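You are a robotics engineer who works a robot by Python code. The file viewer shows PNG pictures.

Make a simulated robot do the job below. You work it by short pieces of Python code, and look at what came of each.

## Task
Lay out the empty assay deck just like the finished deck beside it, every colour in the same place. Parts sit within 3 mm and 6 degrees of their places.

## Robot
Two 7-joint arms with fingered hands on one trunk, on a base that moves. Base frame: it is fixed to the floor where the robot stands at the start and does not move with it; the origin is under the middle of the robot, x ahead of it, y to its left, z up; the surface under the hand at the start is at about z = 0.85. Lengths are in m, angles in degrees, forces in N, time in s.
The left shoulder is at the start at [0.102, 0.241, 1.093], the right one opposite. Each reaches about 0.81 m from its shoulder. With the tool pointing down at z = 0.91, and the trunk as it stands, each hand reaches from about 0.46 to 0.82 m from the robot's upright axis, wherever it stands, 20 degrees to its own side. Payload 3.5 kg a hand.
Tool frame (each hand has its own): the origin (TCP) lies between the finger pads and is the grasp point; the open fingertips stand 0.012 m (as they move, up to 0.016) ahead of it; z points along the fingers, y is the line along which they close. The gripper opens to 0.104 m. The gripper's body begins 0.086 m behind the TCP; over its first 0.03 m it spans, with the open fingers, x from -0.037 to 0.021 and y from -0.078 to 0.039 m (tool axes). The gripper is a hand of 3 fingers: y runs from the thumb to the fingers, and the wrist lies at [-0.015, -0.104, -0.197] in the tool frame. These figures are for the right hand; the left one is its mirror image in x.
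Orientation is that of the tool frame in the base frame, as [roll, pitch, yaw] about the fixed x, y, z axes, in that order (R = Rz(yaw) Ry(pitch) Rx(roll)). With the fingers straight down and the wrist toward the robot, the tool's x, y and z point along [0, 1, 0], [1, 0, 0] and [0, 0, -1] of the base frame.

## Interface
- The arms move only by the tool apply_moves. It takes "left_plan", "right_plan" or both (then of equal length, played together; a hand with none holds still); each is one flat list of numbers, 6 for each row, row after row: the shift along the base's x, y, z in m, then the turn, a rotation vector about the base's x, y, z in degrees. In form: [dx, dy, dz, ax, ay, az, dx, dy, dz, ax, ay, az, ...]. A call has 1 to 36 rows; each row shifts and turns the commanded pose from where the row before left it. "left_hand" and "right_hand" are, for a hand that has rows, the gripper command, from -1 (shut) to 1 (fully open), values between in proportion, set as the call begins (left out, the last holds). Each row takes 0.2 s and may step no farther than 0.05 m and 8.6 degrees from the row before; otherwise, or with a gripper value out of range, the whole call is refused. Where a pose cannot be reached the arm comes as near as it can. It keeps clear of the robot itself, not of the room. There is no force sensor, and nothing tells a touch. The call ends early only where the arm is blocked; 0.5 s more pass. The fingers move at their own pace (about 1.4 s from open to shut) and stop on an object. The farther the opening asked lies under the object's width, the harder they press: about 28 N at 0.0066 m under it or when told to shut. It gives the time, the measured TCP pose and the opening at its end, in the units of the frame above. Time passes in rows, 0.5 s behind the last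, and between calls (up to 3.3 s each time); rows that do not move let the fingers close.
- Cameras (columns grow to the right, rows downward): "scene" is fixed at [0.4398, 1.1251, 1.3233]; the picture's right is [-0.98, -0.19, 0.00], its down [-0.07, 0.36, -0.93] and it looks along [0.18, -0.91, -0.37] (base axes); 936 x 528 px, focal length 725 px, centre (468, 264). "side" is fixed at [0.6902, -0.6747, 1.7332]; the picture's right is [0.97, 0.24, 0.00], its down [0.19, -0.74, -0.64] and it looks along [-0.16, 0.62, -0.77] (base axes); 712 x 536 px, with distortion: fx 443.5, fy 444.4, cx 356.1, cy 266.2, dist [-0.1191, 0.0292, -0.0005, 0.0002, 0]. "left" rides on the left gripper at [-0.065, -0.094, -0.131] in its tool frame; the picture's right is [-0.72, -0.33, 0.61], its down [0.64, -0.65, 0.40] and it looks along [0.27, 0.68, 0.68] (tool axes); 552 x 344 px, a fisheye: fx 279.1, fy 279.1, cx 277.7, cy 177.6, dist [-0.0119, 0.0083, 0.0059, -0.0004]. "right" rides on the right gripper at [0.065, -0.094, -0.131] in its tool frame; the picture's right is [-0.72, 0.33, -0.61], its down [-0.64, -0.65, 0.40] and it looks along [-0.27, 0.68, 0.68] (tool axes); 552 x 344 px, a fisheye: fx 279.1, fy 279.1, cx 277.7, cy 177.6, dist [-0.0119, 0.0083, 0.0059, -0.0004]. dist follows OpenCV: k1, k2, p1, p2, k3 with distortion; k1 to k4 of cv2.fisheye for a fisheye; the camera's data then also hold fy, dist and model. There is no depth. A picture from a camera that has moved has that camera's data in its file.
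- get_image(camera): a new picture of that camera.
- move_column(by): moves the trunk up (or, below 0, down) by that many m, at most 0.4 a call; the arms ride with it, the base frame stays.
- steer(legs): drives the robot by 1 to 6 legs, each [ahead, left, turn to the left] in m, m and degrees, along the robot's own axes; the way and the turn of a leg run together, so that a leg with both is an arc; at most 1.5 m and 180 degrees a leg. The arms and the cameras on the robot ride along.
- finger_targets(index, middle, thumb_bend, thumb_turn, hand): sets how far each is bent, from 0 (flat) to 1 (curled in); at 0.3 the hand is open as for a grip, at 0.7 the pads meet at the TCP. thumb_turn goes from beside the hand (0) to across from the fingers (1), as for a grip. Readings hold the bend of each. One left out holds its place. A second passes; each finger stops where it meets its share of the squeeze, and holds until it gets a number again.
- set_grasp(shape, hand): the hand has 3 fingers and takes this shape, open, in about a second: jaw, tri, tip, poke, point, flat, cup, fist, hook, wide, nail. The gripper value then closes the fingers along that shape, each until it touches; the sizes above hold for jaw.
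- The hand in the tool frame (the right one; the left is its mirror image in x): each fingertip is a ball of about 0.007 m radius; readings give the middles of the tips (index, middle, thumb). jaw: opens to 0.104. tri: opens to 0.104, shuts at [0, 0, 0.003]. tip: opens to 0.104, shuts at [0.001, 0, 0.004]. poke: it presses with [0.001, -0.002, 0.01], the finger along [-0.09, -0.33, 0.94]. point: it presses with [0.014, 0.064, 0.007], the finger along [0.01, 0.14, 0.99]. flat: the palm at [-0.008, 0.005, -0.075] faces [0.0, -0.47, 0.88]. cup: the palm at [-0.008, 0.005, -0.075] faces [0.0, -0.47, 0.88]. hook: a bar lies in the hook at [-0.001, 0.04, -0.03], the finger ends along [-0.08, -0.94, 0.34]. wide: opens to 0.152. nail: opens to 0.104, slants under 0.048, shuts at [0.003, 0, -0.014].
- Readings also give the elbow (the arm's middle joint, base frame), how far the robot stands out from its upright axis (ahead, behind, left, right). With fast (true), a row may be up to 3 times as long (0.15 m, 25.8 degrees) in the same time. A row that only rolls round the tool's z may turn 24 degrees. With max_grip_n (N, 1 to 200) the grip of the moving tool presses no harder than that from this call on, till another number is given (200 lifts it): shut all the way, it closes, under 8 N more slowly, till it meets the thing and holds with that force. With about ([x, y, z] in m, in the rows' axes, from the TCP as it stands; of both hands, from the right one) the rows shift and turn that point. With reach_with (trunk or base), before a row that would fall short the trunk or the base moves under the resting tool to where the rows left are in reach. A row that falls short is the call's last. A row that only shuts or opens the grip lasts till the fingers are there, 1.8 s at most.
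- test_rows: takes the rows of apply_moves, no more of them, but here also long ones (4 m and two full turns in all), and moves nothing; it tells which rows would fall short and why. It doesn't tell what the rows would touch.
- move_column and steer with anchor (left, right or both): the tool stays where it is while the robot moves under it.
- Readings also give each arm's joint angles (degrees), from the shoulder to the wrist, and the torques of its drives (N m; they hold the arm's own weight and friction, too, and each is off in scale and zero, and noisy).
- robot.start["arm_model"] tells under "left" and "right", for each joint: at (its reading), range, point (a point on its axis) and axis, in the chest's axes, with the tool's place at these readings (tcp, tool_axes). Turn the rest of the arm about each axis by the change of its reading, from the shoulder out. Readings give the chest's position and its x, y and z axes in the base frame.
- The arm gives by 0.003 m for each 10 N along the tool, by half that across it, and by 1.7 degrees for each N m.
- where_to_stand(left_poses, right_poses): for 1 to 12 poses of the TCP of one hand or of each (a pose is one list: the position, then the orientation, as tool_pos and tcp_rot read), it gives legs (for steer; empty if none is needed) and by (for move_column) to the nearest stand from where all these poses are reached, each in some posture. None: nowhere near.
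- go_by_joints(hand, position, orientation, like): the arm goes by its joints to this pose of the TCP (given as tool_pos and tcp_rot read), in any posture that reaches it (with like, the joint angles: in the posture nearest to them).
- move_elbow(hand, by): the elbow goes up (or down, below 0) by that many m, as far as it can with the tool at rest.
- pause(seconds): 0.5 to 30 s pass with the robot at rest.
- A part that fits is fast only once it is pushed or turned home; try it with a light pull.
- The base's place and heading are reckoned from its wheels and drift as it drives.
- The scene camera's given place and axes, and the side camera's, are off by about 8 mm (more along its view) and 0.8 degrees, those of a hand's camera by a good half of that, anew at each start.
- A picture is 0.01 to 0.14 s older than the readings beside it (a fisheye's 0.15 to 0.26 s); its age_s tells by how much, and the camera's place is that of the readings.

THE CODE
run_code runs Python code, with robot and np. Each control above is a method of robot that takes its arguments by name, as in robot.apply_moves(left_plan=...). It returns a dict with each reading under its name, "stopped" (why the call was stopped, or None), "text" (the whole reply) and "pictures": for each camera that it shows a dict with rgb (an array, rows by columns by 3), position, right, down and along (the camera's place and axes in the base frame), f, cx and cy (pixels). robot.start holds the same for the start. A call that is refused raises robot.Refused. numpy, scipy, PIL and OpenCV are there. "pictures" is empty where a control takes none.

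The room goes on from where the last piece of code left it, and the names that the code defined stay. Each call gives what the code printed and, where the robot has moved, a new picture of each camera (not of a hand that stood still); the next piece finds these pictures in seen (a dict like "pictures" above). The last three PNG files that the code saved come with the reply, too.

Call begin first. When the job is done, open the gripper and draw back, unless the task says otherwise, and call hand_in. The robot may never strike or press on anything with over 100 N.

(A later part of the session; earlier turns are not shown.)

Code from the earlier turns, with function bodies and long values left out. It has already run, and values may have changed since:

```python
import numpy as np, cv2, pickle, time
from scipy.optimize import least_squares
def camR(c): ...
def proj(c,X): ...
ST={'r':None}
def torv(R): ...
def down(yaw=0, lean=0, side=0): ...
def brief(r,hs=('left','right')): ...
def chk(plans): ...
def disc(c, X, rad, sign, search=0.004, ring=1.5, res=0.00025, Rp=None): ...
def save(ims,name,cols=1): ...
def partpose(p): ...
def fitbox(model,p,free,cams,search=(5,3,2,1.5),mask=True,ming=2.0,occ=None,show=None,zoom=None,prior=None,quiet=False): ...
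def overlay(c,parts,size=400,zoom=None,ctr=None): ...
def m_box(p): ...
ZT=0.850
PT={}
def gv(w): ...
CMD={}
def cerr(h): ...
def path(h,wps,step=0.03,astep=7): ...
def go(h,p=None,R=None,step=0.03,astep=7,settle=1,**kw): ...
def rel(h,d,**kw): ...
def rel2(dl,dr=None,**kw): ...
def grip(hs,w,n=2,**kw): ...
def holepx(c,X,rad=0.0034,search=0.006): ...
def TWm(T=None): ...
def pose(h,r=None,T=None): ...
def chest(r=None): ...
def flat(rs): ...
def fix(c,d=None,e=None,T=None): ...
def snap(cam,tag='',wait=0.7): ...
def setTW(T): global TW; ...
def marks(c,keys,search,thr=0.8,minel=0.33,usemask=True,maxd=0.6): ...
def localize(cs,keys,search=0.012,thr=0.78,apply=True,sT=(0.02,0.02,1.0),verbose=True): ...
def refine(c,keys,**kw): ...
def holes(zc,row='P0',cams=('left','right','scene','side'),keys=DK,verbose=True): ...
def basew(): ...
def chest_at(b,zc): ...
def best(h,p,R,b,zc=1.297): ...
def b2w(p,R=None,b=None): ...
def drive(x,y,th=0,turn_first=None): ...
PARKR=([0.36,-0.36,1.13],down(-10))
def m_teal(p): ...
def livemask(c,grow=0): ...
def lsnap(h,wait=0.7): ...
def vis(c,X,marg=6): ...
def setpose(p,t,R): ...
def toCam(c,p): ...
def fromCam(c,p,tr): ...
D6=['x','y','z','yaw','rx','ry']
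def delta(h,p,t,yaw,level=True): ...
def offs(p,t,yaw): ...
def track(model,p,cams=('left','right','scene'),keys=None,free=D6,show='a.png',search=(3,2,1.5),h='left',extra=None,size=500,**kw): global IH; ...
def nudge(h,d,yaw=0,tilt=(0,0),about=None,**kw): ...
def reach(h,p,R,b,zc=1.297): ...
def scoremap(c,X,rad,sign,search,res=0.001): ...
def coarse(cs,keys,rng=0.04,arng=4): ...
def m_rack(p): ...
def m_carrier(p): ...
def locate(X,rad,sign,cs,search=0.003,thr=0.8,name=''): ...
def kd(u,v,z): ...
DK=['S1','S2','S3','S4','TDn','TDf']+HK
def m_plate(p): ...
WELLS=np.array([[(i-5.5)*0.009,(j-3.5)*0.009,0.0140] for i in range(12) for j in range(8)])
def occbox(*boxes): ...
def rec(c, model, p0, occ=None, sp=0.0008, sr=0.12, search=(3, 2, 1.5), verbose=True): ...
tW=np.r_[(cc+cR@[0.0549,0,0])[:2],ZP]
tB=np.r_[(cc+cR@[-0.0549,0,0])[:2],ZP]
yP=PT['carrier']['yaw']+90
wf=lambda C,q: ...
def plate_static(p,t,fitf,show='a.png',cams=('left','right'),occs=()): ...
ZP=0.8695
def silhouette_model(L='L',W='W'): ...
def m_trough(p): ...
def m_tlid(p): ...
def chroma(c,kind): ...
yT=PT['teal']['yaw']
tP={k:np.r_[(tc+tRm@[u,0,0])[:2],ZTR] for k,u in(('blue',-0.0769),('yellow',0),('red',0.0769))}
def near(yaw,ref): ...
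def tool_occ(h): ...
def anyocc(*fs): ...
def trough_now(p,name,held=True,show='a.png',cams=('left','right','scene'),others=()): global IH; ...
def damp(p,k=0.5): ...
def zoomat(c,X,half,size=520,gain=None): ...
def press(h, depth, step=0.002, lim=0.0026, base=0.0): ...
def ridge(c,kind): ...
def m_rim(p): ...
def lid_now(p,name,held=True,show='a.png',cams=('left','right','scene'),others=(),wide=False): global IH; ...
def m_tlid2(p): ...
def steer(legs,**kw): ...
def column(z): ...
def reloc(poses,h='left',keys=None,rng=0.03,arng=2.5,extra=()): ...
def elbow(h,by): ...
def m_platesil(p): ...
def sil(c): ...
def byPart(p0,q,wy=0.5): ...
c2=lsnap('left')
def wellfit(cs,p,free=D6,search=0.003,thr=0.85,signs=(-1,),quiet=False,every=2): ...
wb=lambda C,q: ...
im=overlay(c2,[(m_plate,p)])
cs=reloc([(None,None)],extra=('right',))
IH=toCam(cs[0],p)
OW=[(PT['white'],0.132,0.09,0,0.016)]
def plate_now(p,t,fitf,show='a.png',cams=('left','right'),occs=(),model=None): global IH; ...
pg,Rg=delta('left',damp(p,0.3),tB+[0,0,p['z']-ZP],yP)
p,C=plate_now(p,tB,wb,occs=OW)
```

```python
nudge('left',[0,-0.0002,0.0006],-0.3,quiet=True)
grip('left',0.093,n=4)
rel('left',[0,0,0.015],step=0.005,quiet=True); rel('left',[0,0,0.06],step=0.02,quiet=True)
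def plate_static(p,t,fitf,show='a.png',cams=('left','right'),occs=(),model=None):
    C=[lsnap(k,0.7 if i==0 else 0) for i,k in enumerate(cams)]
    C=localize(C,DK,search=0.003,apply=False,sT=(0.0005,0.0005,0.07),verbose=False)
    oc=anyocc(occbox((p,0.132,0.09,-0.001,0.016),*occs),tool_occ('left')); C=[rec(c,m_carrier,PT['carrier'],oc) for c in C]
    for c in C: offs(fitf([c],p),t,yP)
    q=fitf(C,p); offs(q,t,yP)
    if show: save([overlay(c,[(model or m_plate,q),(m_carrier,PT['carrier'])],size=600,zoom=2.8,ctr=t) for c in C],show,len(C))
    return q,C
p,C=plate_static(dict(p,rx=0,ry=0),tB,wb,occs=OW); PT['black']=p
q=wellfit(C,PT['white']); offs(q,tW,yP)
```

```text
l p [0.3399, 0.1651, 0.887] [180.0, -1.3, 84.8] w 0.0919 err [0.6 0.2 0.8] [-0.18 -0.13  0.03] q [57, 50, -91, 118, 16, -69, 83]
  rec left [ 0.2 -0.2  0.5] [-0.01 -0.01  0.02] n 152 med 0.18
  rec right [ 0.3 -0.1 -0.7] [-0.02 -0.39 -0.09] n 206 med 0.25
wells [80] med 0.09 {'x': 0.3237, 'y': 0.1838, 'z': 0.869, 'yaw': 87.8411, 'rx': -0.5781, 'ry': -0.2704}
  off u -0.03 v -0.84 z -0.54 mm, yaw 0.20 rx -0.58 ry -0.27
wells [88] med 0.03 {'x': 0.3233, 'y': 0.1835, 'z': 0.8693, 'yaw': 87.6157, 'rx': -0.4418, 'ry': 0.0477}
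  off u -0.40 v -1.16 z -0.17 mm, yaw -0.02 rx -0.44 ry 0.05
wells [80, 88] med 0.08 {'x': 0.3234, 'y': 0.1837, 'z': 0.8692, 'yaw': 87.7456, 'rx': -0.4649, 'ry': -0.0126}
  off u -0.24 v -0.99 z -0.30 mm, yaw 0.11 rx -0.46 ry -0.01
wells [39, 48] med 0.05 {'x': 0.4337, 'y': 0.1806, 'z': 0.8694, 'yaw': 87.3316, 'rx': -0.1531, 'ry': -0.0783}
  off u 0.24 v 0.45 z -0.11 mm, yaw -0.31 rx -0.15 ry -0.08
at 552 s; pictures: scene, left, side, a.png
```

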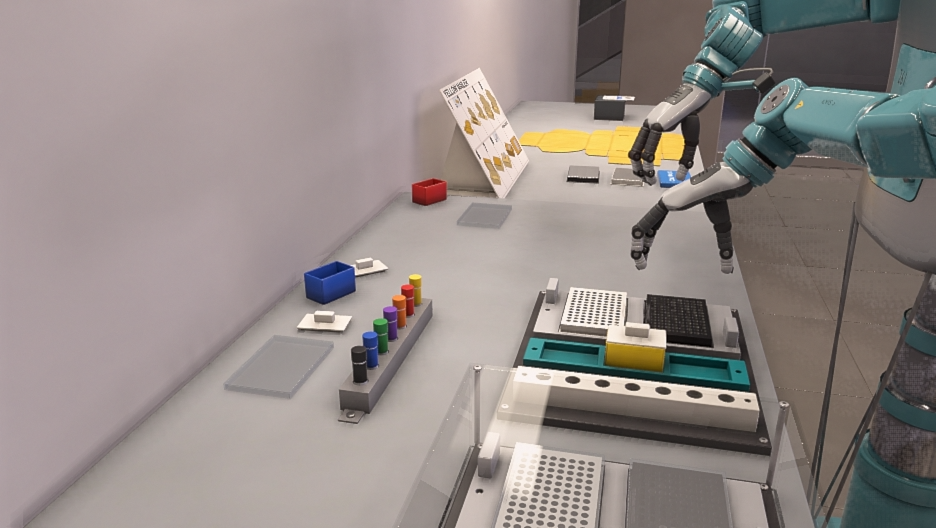

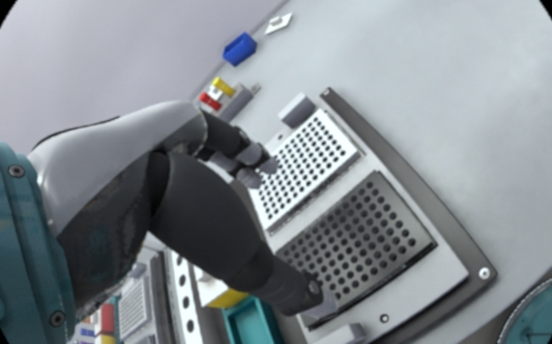

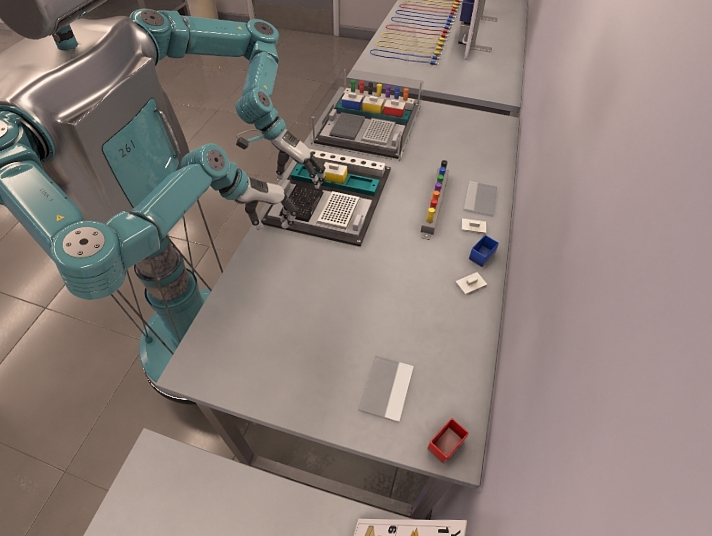

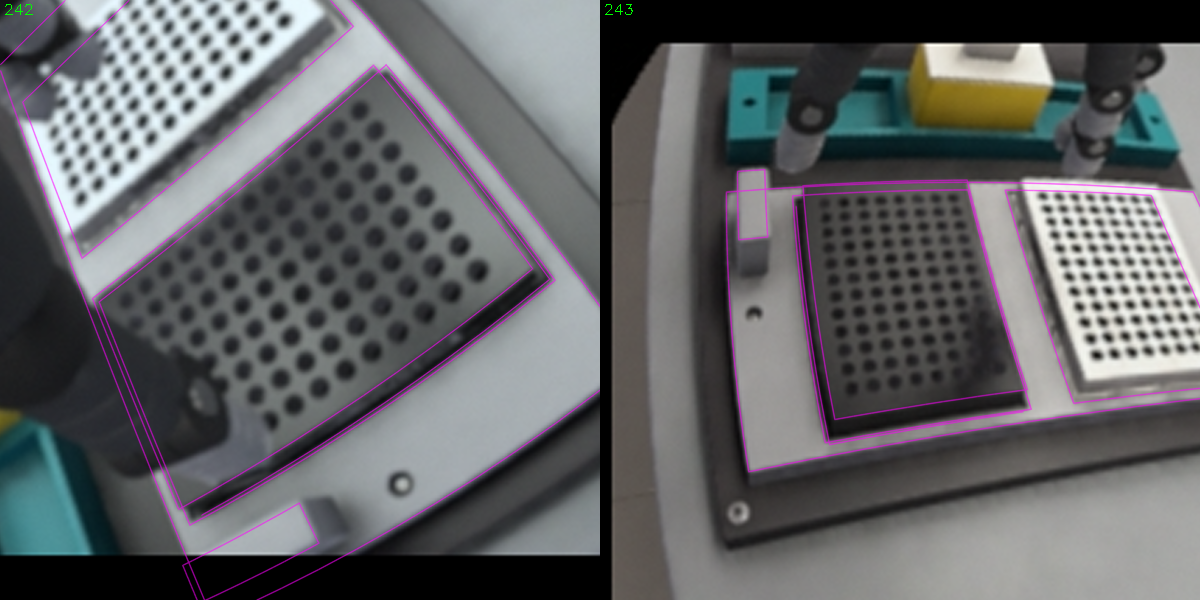

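```python
PT['white']=dict(PT['white'],**{k:(PT['white'][k]+q[k])/2 for k in('x','y','yaw')},z=ZP,rx=0,ry=0); PT['black'].update(z=ZP,rx=0,ry=0)
go('right',*b2w(*PARKR),quiet=True)
rel('left',[0,0,0.08],quiet=True)
go('left',*b2w([0.42,0.42,1.10],down(0)),left_hand=gv(0.066),quiet=True)
drive(-0.07,-0.40,0)
print(CMD['left'][0])
go('left',*b2w([0.30,0.50,1.10],down(25)),quiet=True)
drive(basew()[0],basew()[1],-55); print(CMD['left'][0],ST['r']['stands out'])
go('left',[0.62,-0.22,1.03],down(-30)); c1=lsnap('left')
save([overlay(c1,[(m_box,PT['clearA'])],size=500,zoom=3),overlay(c1,[(m_box,PT['red'])],size=500,zoom=4)],'a.png',2)
```

```text
base [-0.073 -0.394 -0.137]
[0.3517 0.028  1.0997]
base [ -0.073  -0.396 -56.124]
[ 0.5097 -0.3624  1.1001] [0.424, 0.24, 0.577, 0.609]
l p [0.619, -0.2709, 1.031] [-179.9, 0.2, 55.3] w 0.0668 err [-0.1  0.7  1. ] [-0.12  0.19 -0.32] q [74, 121, -96, 100, 94, -28, 5]
at 570 s; pictures: scene, right, left, side, a.png
```

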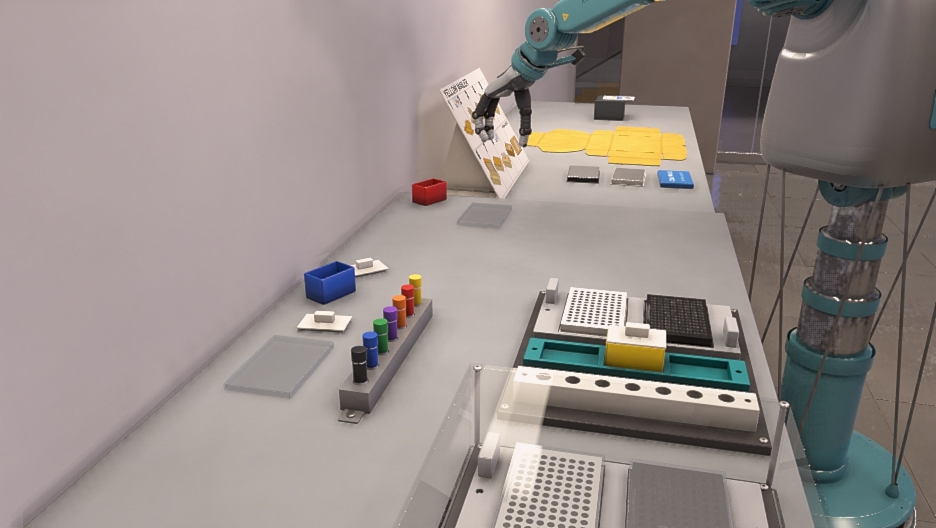

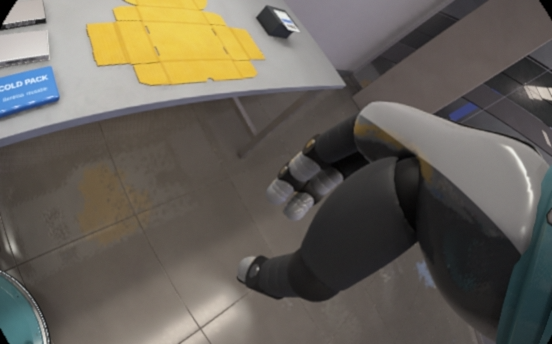

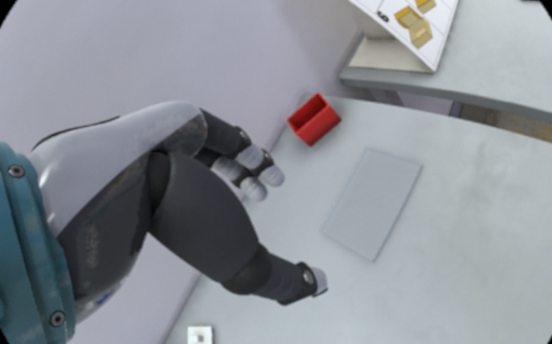

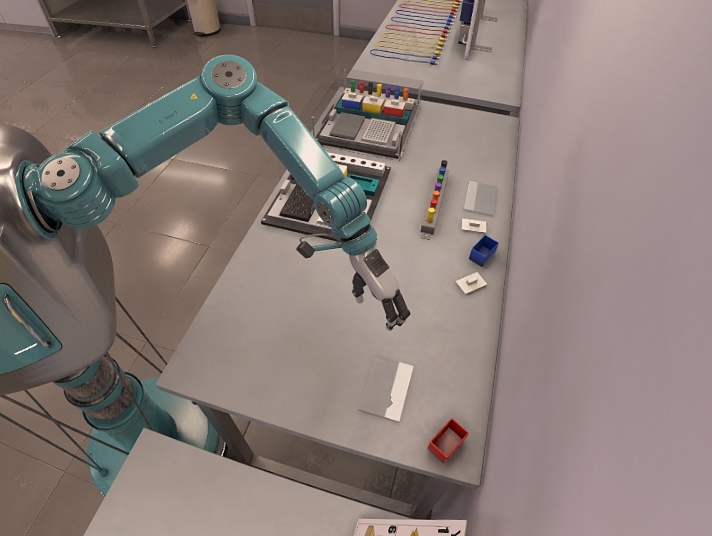

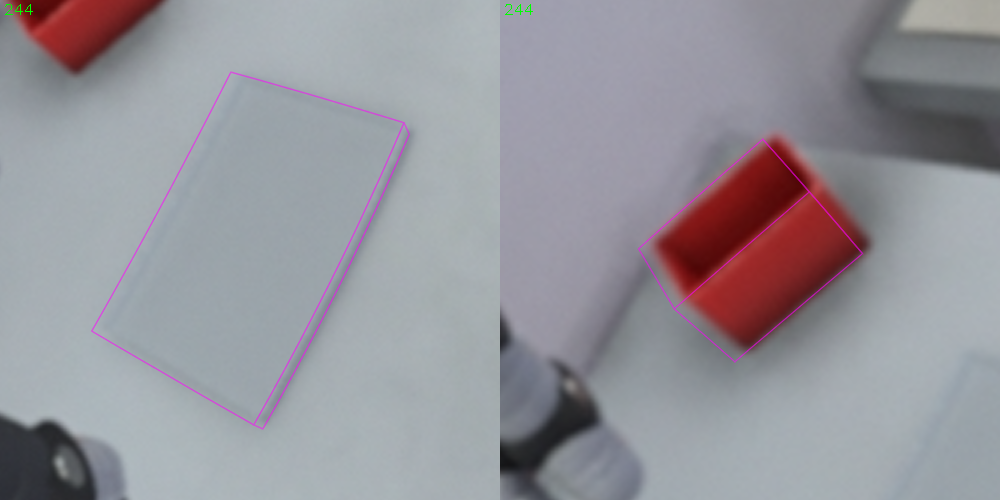

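```python
q=fitbox(m_box,PT['red'],['x','y','yaw'],[chroma(c1,'red')],search=(6,3,1.5)); byPart(PT['red'],q,0)
drive(-0.035,-0.40,basew()[2]); column(1.27)
p=dict(PT['red'],rx=0,ry=0); Rg=down(p['yaw']-90,6); pk=np.array([p['x'],p['y'],0.881])
print(reach('left',pk,Rg,basew(),1.27),chk({'left':path('left',[(pk+[0,0,0.08],Rg),(pk,Rg)])})[1]['text'])
c1=lsnap('left'); q=fitbox(m_box,p,['x','y','yaw'],[chroma(c1,'red')],search=(6,3,1.5)); byPart(PT['red'],q,0)
go('left',pk+[0,0,0.075],Rg,step=0.02)
c1=lsnap('left'); q=fitbox(m_box,p,['x','y','yaw'],[chroma(c1,'red')],search=(5,3,1.5),show='a.png')
```

```text
{'x': 0.8041, 'y': -0.3783, 'z': 0.85, 'yaw': 58.57, 'L': 0.0662, 'W': 0.0426, 'H': 0.0412, 't': 0.0016, '_n': 71, '_med': 0.2313}
shift [2.5 4.6] turn -0.00 base [ -0.071  -0.391 -56.124]
base [ -0.037  -0.397 -56.124]
chest [-0.0345, -0.4287, 1.2705]
0.557 every row is in reach
left fingertips at the last pose, as now bent (base frame): [[0.818, -0.475, 0.882], [0.828, -0.461, 0.882], [0.758, -0.423, 0.875]]
{'x': 0.8079, 'y': -0.3758, 'z': 0.85, 'yaw': 56.73, 'L': 0.0662, 'W': 0.0426, 'H': 0.0412, 't': 0.0016, '_n': 98, '_med': 0.3785, 'rx': 0, 'ry': 0}
shift [-1.3  2.2] turn 0.00 base [ -0.038  -0.395 -56.124]
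l p [0.791, -0.4478, 0.955] [174.1, -0.1, 53.9] w 0.0668 err [-0.5 -2.1 -1. ] [0.14 0.03 0.41] q [70, 83, -90, 60, 101, -25, -2]
{'x': 0.8042, 'y': -0.3724, 'z': 0.85, 'yaw': 57.63, 'L': 0.0662, 'W': 0.0426, 'H': 0.0412, 't': 0.0016, '_n': 84, '_med': 0.1907, 'rx': 0, 'ry': 0}
at 579 s; pictures: scene, right, left, side, a.png
```

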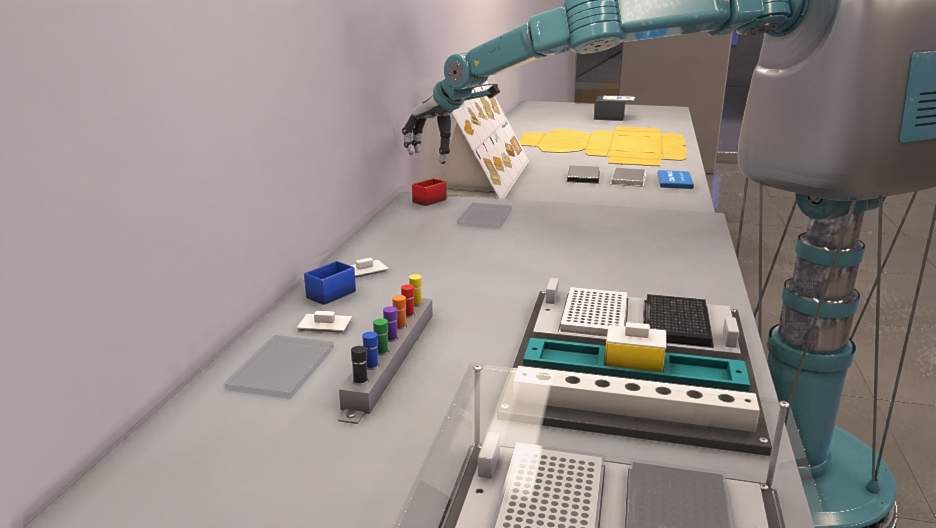

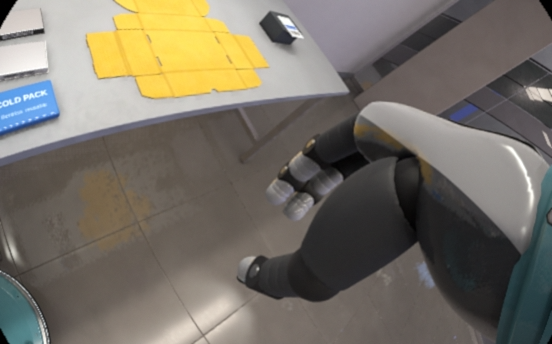

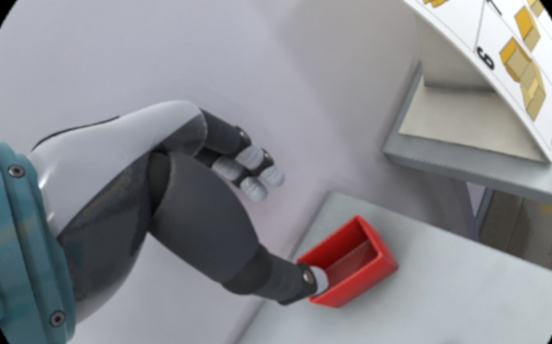

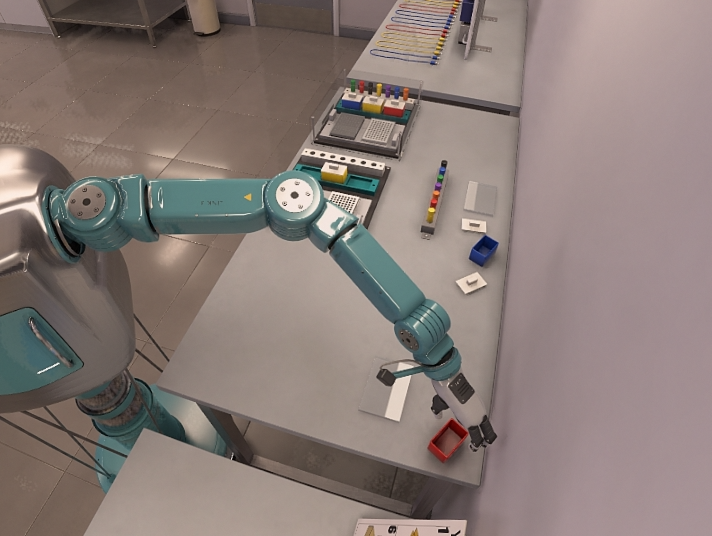

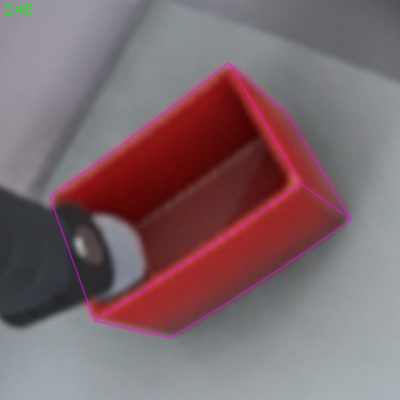

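```python
p=dict(q); pk=np.array([p['x'],p['y'],0.881]); Rg=down(p['yaw']-90,6)
go('left',pk+[0,0,0.03],Rg,step=0.015,quiet=True); go('left',pk,Rg,step=0.008)
r=grip('left',None,n=4,max_grip_n=15); print(r['left_fingertips'])
c1=lsnap('left'); p=fitbox(m_box,p,['x','y','yaw'],[chroma(c1,'red')],search=(4,2,1.5)); IH=toCam(c1,p)
rel('left',[0,0,0.03],step=0.005,blend=0,quiet=True)
c2=lsnap('left'); p=fitbox(m_box,fromCam(c2,p,IH),D6,[chroma(c2,'red')],search=(3,2,1.5),prior=dict(z=0.001,rx=1.5,ry=1.5)); IH=toCam(c2,p)
pg,Rg=delta('left',p,[0.44,-0.30,ZT+0.03],20,level=False)
go('left',pg,Rg,step=0.015,astep=3)
c2=lsnap('left'); p=fitbox(m_box,fromCam(c2,p,IH),D6,[chroma(c2,'red')],search=(3,2,1.5),prior=dict(z=0.001,rx=1.5,ry=1.5),show='a.png'); IH=toCam(c2,p)
```

```text
l p [0.7878, -0.4449, 0.8807] [174.0, -0.1, 53.3] w 0.0668 err [-1.5 -0.8 -0.3] [ 0.08 -0.05  0.05] q [55, 75, -84, 49, 121, -17, -21]
l p [0.7879, -0.4449, 0.8808] [174.0, -0.1, 53.2] w 0.0368 err [-1.  -0.6 -0.1] [ 0.06 -0.04 -0.06] q [56, 75, -84, 49, 121, -17, -21]
[[-0.0057, 0.0244, 0.0038], [0.0109, 0.0254, 0.0035], [0.0006, -0.0293, 0.0027]]
{'x': 0.8033, 'y': -0.3707, 'z': 0.85, 'yaw': 58.71, 'L': 0.0662, 'W': 0.0426, 'H': 0.0412, 't': 0.0016, '_n': 44, '_med': 0.1807, 'rx': 0, 'ry': 0}
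{'x': 0.8023, 'y': -0.3719, 'z': 0.8786, 'yaw': 58.44, 'L': 0.0662, 'W': 0.0426, 'H': 0.0412, 't': 0.0016, '_n': 49, '_med': 0.1064, 'rx': 0.08, 'ry': 0.45}
l p [0.4313, -0.3478, 0.9137] [173.9, 0.1, 14.8] w 0.0365 err [-0.9 -2.1  1.4] [-0.14  0.09 -0.02] q [47, 120, -112, 129, 81, 16, -15]
{'x': 0.4415, 'y': -0.302, 'z': 0.8804, 'yaw': 20.24, 'L': 0.0662, 'W': 0.0426, 'H': 0.0412, 't': 0.0016, '_n': 47, '_med': 0.1301, 'rx': 0.16, 'ry': 0.68}
at 593 s; pictures: scene, left, side, a.png
```

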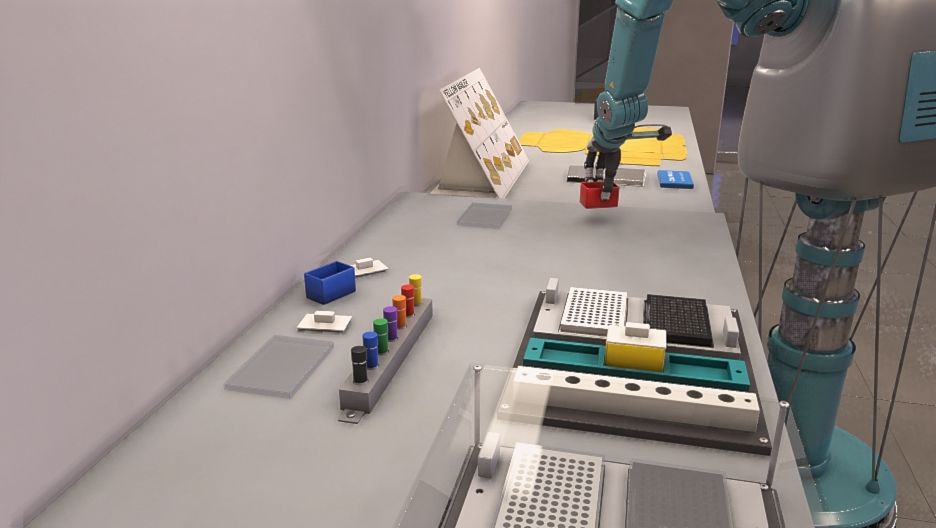

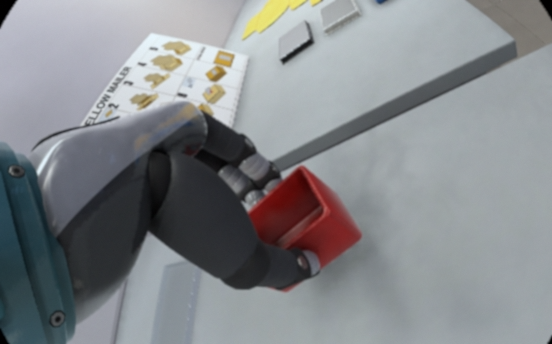

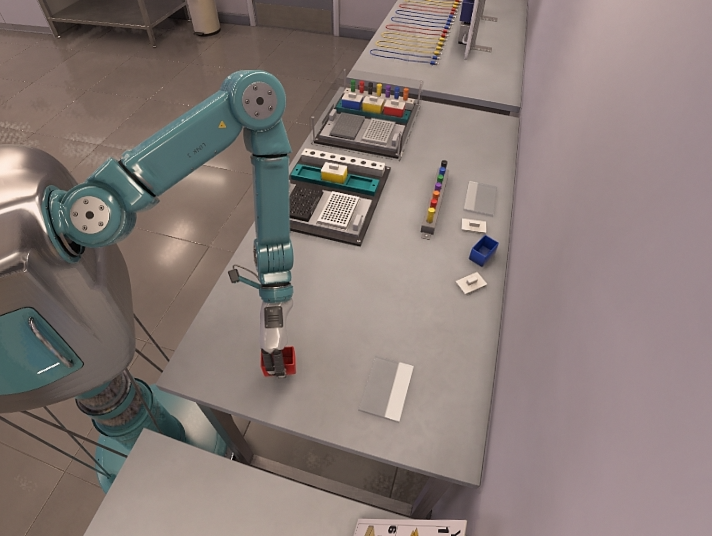

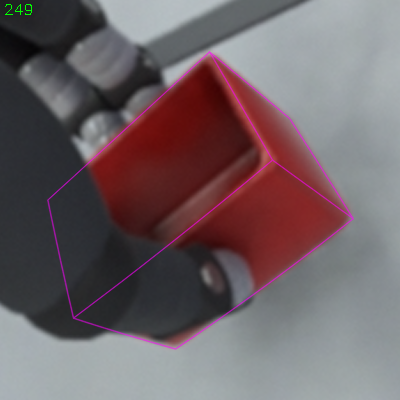

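```python
import inspect
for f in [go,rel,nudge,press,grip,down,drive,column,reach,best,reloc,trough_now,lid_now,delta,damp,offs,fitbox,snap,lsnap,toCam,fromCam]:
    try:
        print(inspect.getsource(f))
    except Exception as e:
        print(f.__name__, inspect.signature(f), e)
print(PT); print(tP, yT); print(p); print(basew())
```

```text
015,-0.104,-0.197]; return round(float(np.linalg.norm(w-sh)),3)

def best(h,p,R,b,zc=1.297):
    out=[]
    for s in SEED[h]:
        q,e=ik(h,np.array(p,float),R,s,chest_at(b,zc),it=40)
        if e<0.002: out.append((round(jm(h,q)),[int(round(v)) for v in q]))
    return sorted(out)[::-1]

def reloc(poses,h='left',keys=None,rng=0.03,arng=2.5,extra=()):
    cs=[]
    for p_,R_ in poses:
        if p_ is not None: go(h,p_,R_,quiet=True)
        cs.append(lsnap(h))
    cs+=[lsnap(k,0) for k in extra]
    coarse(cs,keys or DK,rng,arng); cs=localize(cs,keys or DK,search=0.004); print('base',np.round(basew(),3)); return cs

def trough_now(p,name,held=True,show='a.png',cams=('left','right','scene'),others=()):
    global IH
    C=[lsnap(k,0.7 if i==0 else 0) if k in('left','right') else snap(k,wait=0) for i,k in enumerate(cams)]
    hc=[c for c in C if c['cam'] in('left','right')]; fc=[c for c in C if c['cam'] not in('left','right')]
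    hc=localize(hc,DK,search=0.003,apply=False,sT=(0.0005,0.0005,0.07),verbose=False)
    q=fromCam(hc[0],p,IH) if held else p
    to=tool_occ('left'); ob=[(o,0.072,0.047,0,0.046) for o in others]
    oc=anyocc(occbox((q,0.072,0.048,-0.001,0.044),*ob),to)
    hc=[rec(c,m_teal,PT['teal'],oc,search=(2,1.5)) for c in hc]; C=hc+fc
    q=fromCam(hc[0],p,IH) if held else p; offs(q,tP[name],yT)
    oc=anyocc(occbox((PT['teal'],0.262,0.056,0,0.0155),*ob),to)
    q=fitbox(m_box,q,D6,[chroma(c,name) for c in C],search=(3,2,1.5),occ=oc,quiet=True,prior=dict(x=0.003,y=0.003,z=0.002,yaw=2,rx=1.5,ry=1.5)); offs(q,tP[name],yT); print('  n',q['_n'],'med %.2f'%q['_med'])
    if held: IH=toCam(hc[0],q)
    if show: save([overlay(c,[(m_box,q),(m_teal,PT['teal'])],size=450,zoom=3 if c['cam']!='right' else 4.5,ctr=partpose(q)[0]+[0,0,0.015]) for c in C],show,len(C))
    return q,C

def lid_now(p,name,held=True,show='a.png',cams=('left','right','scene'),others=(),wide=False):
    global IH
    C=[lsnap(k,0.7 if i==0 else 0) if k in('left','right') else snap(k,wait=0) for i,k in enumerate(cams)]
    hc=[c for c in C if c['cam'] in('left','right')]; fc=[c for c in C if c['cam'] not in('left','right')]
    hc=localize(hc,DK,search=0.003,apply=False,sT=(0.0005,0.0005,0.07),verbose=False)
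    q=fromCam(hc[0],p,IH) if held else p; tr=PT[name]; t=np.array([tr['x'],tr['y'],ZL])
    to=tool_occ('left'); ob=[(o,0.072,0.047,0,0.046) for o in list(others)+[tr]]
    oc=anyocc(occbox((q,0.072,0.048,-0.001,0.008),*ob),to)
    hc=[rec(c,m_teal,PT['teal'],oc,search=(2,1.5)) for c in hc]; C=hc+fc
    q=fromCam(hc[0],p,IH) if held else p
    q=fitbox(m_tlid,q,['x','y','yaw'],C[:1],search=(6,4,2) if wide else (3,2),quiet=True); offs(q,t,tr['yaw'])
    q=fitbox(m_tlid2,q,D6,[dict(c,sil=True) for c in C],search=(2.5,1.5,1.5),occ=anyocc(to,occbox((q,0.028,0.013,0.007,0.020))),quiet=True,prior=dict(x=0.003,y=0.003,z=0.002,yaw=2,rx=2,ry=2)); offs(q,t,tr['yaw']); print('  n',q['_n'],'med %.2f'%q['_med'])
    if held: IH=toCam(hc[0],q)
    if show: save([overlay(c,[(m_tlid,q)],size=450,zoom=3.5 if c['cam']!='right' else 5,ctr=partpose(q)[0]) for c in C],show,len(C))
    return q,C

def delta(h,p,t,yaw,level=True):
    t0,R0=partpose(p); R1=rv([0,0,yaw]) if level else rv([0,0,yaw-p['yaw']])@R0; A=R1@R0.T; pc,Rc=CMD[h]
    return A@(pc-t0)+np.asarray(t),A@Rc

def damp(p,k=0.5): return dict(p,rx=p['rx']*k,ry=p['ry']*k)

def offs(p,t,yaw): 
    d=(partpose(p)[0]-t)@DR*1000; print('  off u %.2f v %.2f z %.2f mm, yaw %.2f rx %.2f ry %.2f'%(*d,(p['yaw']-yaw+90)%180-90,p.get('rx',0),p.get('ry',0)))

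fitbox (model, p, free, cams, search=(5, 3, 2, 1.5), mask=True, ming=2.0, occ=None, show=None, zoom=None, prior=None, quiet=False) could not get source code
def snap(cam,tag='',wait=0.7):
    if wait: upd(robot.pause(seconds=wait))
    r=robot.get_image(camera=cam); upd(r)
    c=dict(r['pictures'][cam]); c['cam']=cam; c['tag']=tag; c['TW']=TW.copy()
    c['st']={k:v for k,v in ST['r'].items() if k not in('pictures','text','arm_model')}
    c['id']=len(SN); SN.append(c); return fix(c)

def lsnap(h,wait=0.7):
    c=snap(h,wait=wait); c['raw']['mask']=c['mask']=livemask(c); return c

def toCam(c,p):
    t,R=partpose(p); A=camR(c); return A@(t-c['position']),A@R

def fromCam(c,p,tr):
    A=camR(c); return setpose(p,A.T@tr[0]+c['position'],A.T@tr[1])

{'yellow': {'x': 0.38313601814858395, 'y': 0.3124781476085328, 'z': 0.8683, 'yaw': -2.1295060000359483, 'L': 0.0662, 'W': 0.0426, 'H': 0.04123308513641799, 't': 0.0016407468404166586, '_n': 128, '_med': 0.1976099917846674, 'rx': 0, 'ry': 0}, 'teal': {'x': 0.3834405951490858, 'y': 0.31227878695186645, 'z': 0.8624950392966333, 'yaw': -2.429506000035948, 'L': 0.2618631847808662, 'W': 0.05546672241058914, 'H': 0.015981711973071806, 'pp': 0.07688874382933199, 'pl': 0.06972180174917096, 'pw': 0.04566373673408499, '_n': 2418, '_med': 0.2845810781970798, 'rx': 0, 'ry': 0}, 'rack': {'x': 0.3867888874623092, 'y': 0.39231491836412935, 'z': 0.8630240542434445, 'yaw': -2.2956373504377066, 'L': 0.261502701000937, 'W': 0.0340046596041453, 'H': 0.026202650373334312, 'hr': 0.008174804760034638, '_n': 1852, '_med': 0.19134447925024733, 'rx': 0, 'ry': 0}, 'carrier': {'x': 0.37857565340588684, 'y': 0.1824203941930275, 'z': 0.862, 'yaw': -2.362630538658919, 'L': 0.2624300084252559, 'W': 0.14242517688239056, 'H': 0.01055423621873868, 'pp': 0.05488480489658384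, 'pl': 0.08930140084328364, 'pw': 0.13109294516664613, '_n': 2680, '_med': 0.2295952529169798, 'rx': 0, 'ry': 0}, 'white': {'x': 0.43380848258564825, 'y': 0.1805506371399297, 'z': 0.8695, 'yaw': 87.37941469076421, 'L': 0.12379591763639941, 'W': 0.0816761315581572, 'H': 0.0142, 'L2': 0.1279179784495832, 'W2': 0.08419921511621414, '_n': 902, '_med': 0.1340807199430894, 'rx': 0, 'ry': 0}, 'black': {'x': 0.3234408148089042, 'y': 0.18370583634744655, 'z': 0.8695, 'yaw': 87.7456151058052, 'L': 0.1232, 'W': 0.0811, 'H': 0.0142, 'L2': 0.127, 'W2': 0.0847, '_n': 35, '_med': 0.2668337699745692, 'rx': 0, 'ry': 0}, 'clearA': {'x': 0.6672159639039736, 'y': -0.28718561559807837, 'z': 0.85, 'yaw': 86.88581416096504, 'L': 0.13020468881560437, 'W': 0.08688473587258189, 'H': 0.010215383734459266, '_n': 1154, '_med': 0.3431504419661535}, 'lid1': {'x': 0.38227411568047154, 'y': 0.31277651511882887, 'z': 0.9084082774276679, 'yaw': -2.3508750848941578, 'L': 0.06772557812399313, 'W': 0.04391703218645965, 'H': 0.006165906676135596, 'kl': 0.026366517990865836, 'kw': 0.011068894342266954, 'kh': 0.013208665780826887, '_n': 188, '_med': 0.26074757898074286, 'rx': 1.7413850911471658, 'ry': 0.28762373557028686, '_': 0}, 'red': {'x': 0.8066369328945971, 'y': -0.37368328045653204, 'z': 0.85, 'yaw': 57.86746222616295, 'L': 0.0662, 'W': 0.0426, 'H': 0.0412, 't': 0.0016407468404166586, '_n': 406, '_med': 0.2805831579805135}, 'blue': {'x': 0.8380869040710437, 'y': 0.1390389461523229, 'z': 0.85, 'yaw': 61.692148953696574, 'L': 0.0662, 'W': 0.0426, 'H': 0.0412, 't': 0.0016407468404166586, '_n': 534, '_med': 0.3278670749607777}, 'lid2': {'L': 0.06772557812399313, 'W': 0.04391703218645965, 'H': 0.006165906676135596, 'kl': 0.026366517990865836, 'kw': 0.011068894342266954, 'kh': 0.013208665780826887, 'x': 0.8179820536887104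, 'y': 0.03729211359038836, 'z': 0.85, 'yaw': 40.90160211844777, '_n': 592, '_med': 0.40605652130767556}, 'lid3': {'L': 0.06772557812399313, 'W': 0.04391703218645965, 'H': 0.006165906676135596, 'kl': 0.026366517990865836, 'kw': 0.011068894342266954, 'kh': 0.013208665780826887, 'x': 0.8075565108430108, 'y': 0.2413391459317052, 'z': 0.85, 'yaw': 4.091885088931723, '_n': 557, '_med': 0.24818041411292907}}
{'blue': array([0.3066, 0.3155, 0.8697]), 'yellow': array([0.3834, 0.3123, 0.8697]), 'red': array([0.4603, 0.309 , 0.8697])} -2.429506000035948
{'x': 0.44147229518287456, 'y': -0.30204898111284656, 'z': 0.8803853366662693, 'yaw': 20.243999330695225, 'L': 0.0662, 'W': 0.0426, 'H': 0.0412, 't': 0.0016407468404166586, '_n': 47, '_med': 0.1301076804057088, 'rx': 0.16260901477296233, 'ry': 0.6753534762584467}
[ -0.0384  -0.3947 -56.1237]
at 593 s; pictures: none, as the robot has not moved
```

```python
cS=snap('scene',wait=0); cD=snap('side',wait=0); cL=lsnap('left',0)
from PIL import Image
Image.fromarray(cS['rgb']).save('a.png'); Image.fromarray(cD['rgb']).save('b.png'); Image.fromarray(cL['rgb']).save('c.png')
print(CMD['left'], CMD['right'])
```

```text
(array([ 0.4405, -0.3019,  0.9127]), array([[ 0.9444,  0.3269,  0.0344],
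       [ 0.3287, -0.9392, -0.0992],
       [-0.0001,  0.105 , -0.9945]])) (array([-0.1263, -0.8941,  1.1286]), array([[ 0.9151,  0.4032,  0.    ],
       [ 0.4032, -0.9151, -0.    ],
       [ 0.    ,  0.    , -1.    ]]))
at 593 s; pictures: a.png, b.png, c.png
```

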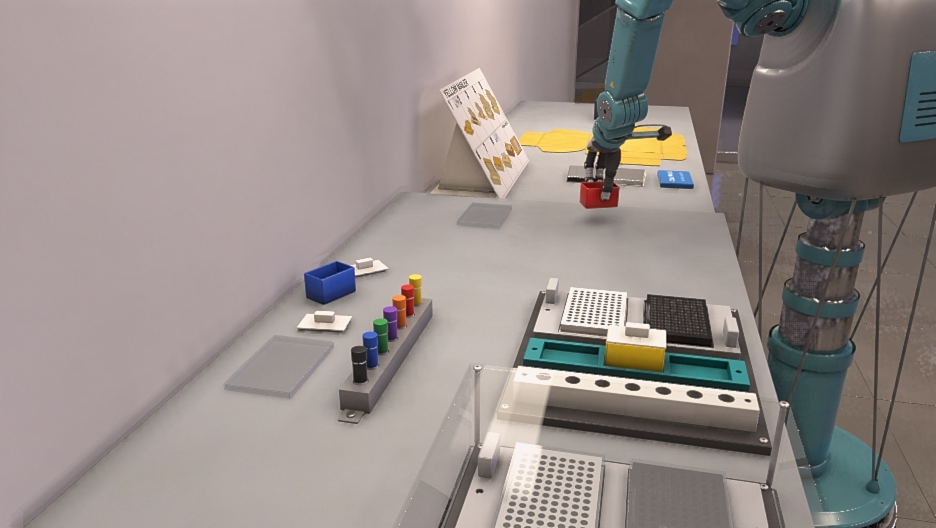

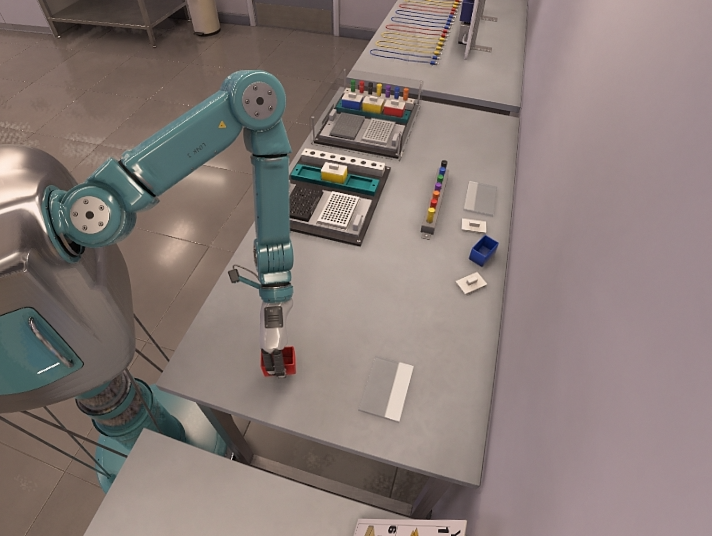

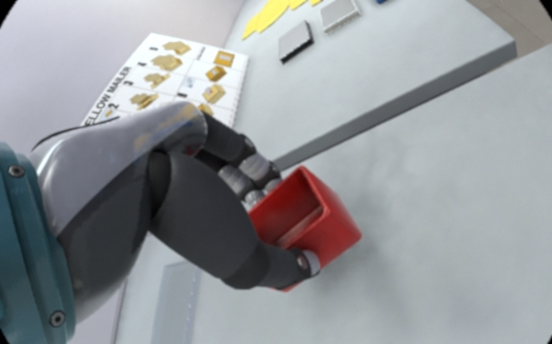

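```python
pc,Rc=delta('left',damp(p,0.5),np.array([p['x'],p['y'],0.855]),p['yaw'])
go('left',pc,Rc,step=0.008)
print(pose('left')[0]-CMD['left'][0])
press('left',0.007,step=0.002,lim=0.0016)
print(pose('left')[0], CMD['left'][0])
```

```text
l p [0.4317, -0.3485, 0.8898] [173.8, -0.3, 14.7] w 0.0365 err [-0.1 -2.2  2.5] [-0.11 -0.   -0.12] q [50, 115, -117, 125, 86, 19, -22]
[-0.     -0.0017  0.0019]
  pressed 7.0 of 7.0 mm, lag [np.float64(1.4), np.float64(0.8), np.float64(-0.0), np.float64(0.8)]
[ 0.4406 -0.3033  0.8817] [ 0.4403 -0.3025  0.8809]
at 596 s; pictures: scene, left, side
```

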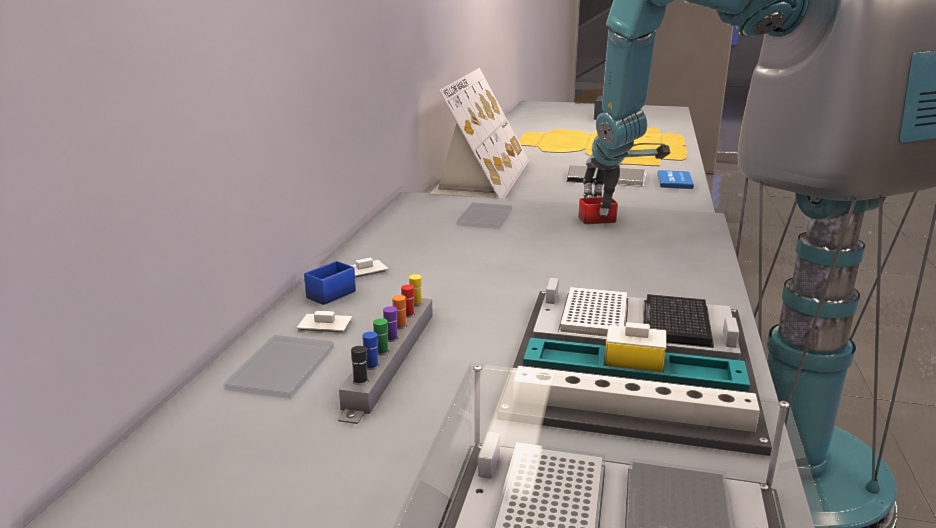

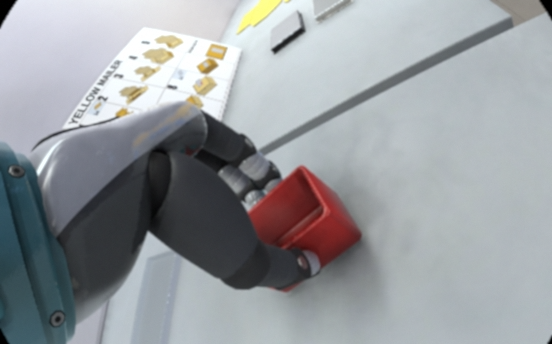

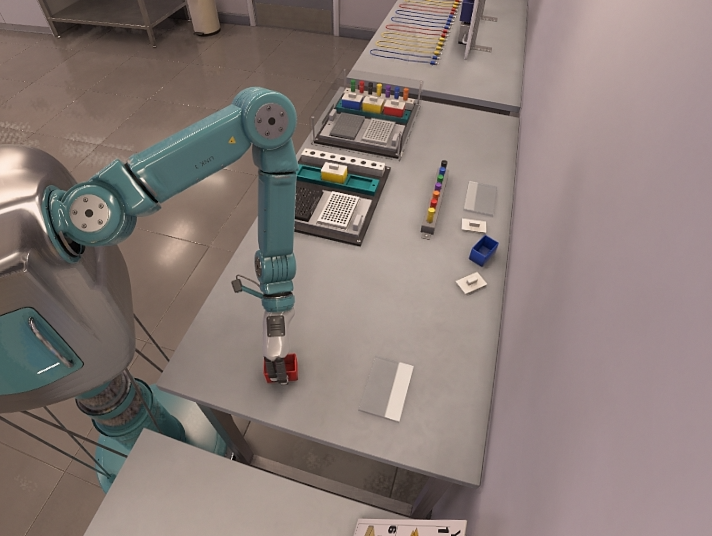

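```python
press('left',0.001,step=0.001,lim=0.002)
grip('left',0.066,n=4)
rel('left',[0,0,0.07],step=0.015)
c=lsnap('left')
q=fitbox(m_box,dict(p,z=0.85,rx=0,ry=0),['x','y','yaw'],[chroma(c,'red')],search=(6,4,2,1.5),show='a.png',occ=tool_occ('left'))
print(q); PT['red']=q
```

```text
pressed 1.0 of 1.0 mm, lag [np.float64(1.5)]
l p [0.4314, -0.3479, 0.8807] [173.8, -0.4, 14.9] w 0.0679 err [-0.4 -1.1  0.8] [-0.05 -0.1   0.11] q [51, 113, -118, 124, 88, 20, -24]
l p [0.4311, -0.3468, 0.9517] [173.9, -0.4, 14.8] w 0.0679 err [-0.8 -0.   1.8] [ 0.05 -0.06  0.01] q [41, 126, -104, 133, 74, 16, -6]
{'x': 0.4416, 'y': -0.3028, 'z': 0.85, 'yaw': 20.51, 'L': 0.0662, 'W': 0.0426, 'H': 0.0412, 't': 0.0016, '_n': 78, '_med': 0.2995, 'rx': 0, 'ry': 0}
{'x': 0.4416462142762893, 'y': -0.30281482962578826, 'z': 0.85, 'yaw': 20.509558656846828, 'L': 0.0662, 'W': 0.0426, 'H': 0.0412, 't': 0.0016407468404166586, '_n': 78, '_med': 0.2995479776097074, 'rx': 0, 'ry': 0}
at 601 s; pictures: scene, left, side, a.png
```

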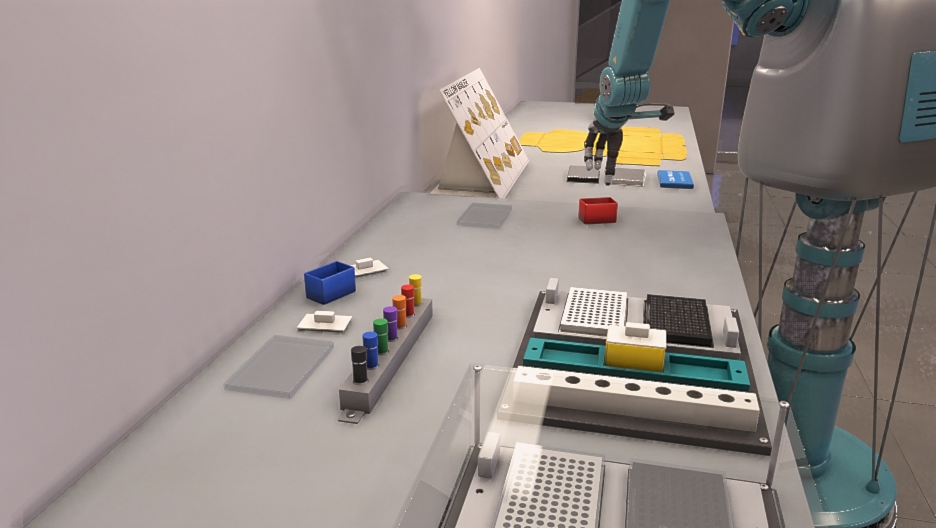

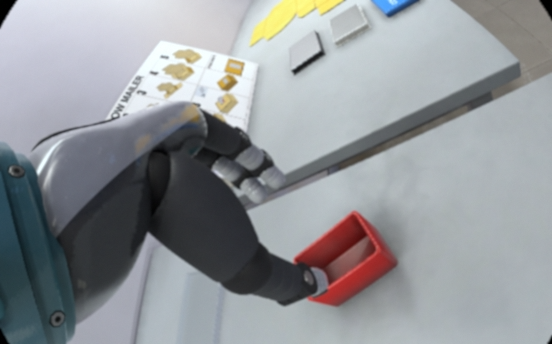

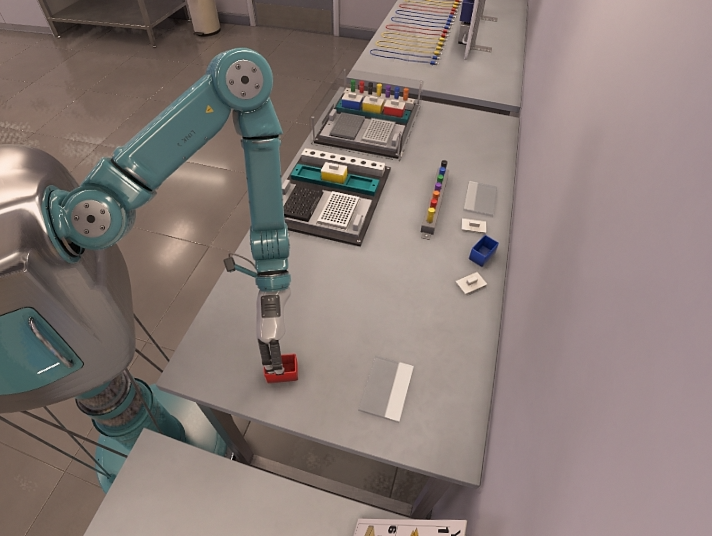

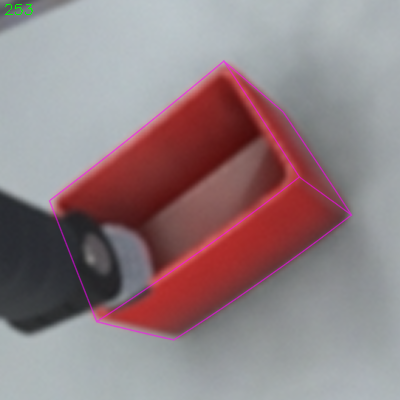

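```python
A=PT['clearA']; b=basew()
for z in (0.8625,0.93,0.97):
    print(z, reach('left',[A['x'],A['y'],z],down(-3),b,ST['r']['chest position'][2]), best('left',[A['x'],A['y'],z],down(-3),b,ST['r']['chest position'][2])[:2])
go('left',[0.55,-0.29,0.97],down(-35),left_hand=1.0)
c1=lsnap('left')
go('left',[0.62,-0.33,0.95],down(-3))
c2=lsnap('left')
go('left',[A['x'],A['y'],0.92],down(-3))
c3=lsnap('left')
save([zoomat(c,[A['x'],A['y'],0.855],0.09) for c in (c1,c2,c3)],'a.png',3)
```

```text
0.8625 0.431 [(48, [53, 96, -97, 96, 27, -33, 104]), (48, [27, 96, -73, 96, 26, -32, 109])]
0.93 0.402 [(40, [59, 105, -92, 104, 41, -39, 88]), (40, [33, 106, -72, 104, 38, -34, 98])]
0.97 0.39 [(36, [60, 109, -86, 108, 48, -42, 81]), (36, [37, 111, -71, 108, 47, -36, 89])]
l p [0.5429, -0.344, 0.9716] [179.9, 0.3, 50.5] w 0.1007 err [ 0.8 -1.2  1.6] [-0.3   0.09 -0.12] q [15, 127, -75, 127, 144, 19, -27]
l p [0.6084, -0.389, 0.9504] [-179.6, 0.3, 82.3] w 0.1007 err [-0.4 -1.1  0.4] [-0.28  0.42 -0.32] q [-42, 146, -42, 119, 164, 31, 23]
l p [0.658, -0.3492, 0.922] [-180.0, -0.2, 82.8] w 0.1007 err [-1.2 -0.4  2. ] [ 0.2  -0.01  0.18] q [-45, 135, -41, 104, 157, 26, 22]
at 607 s; pictures: scene, left, side, a.png
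```

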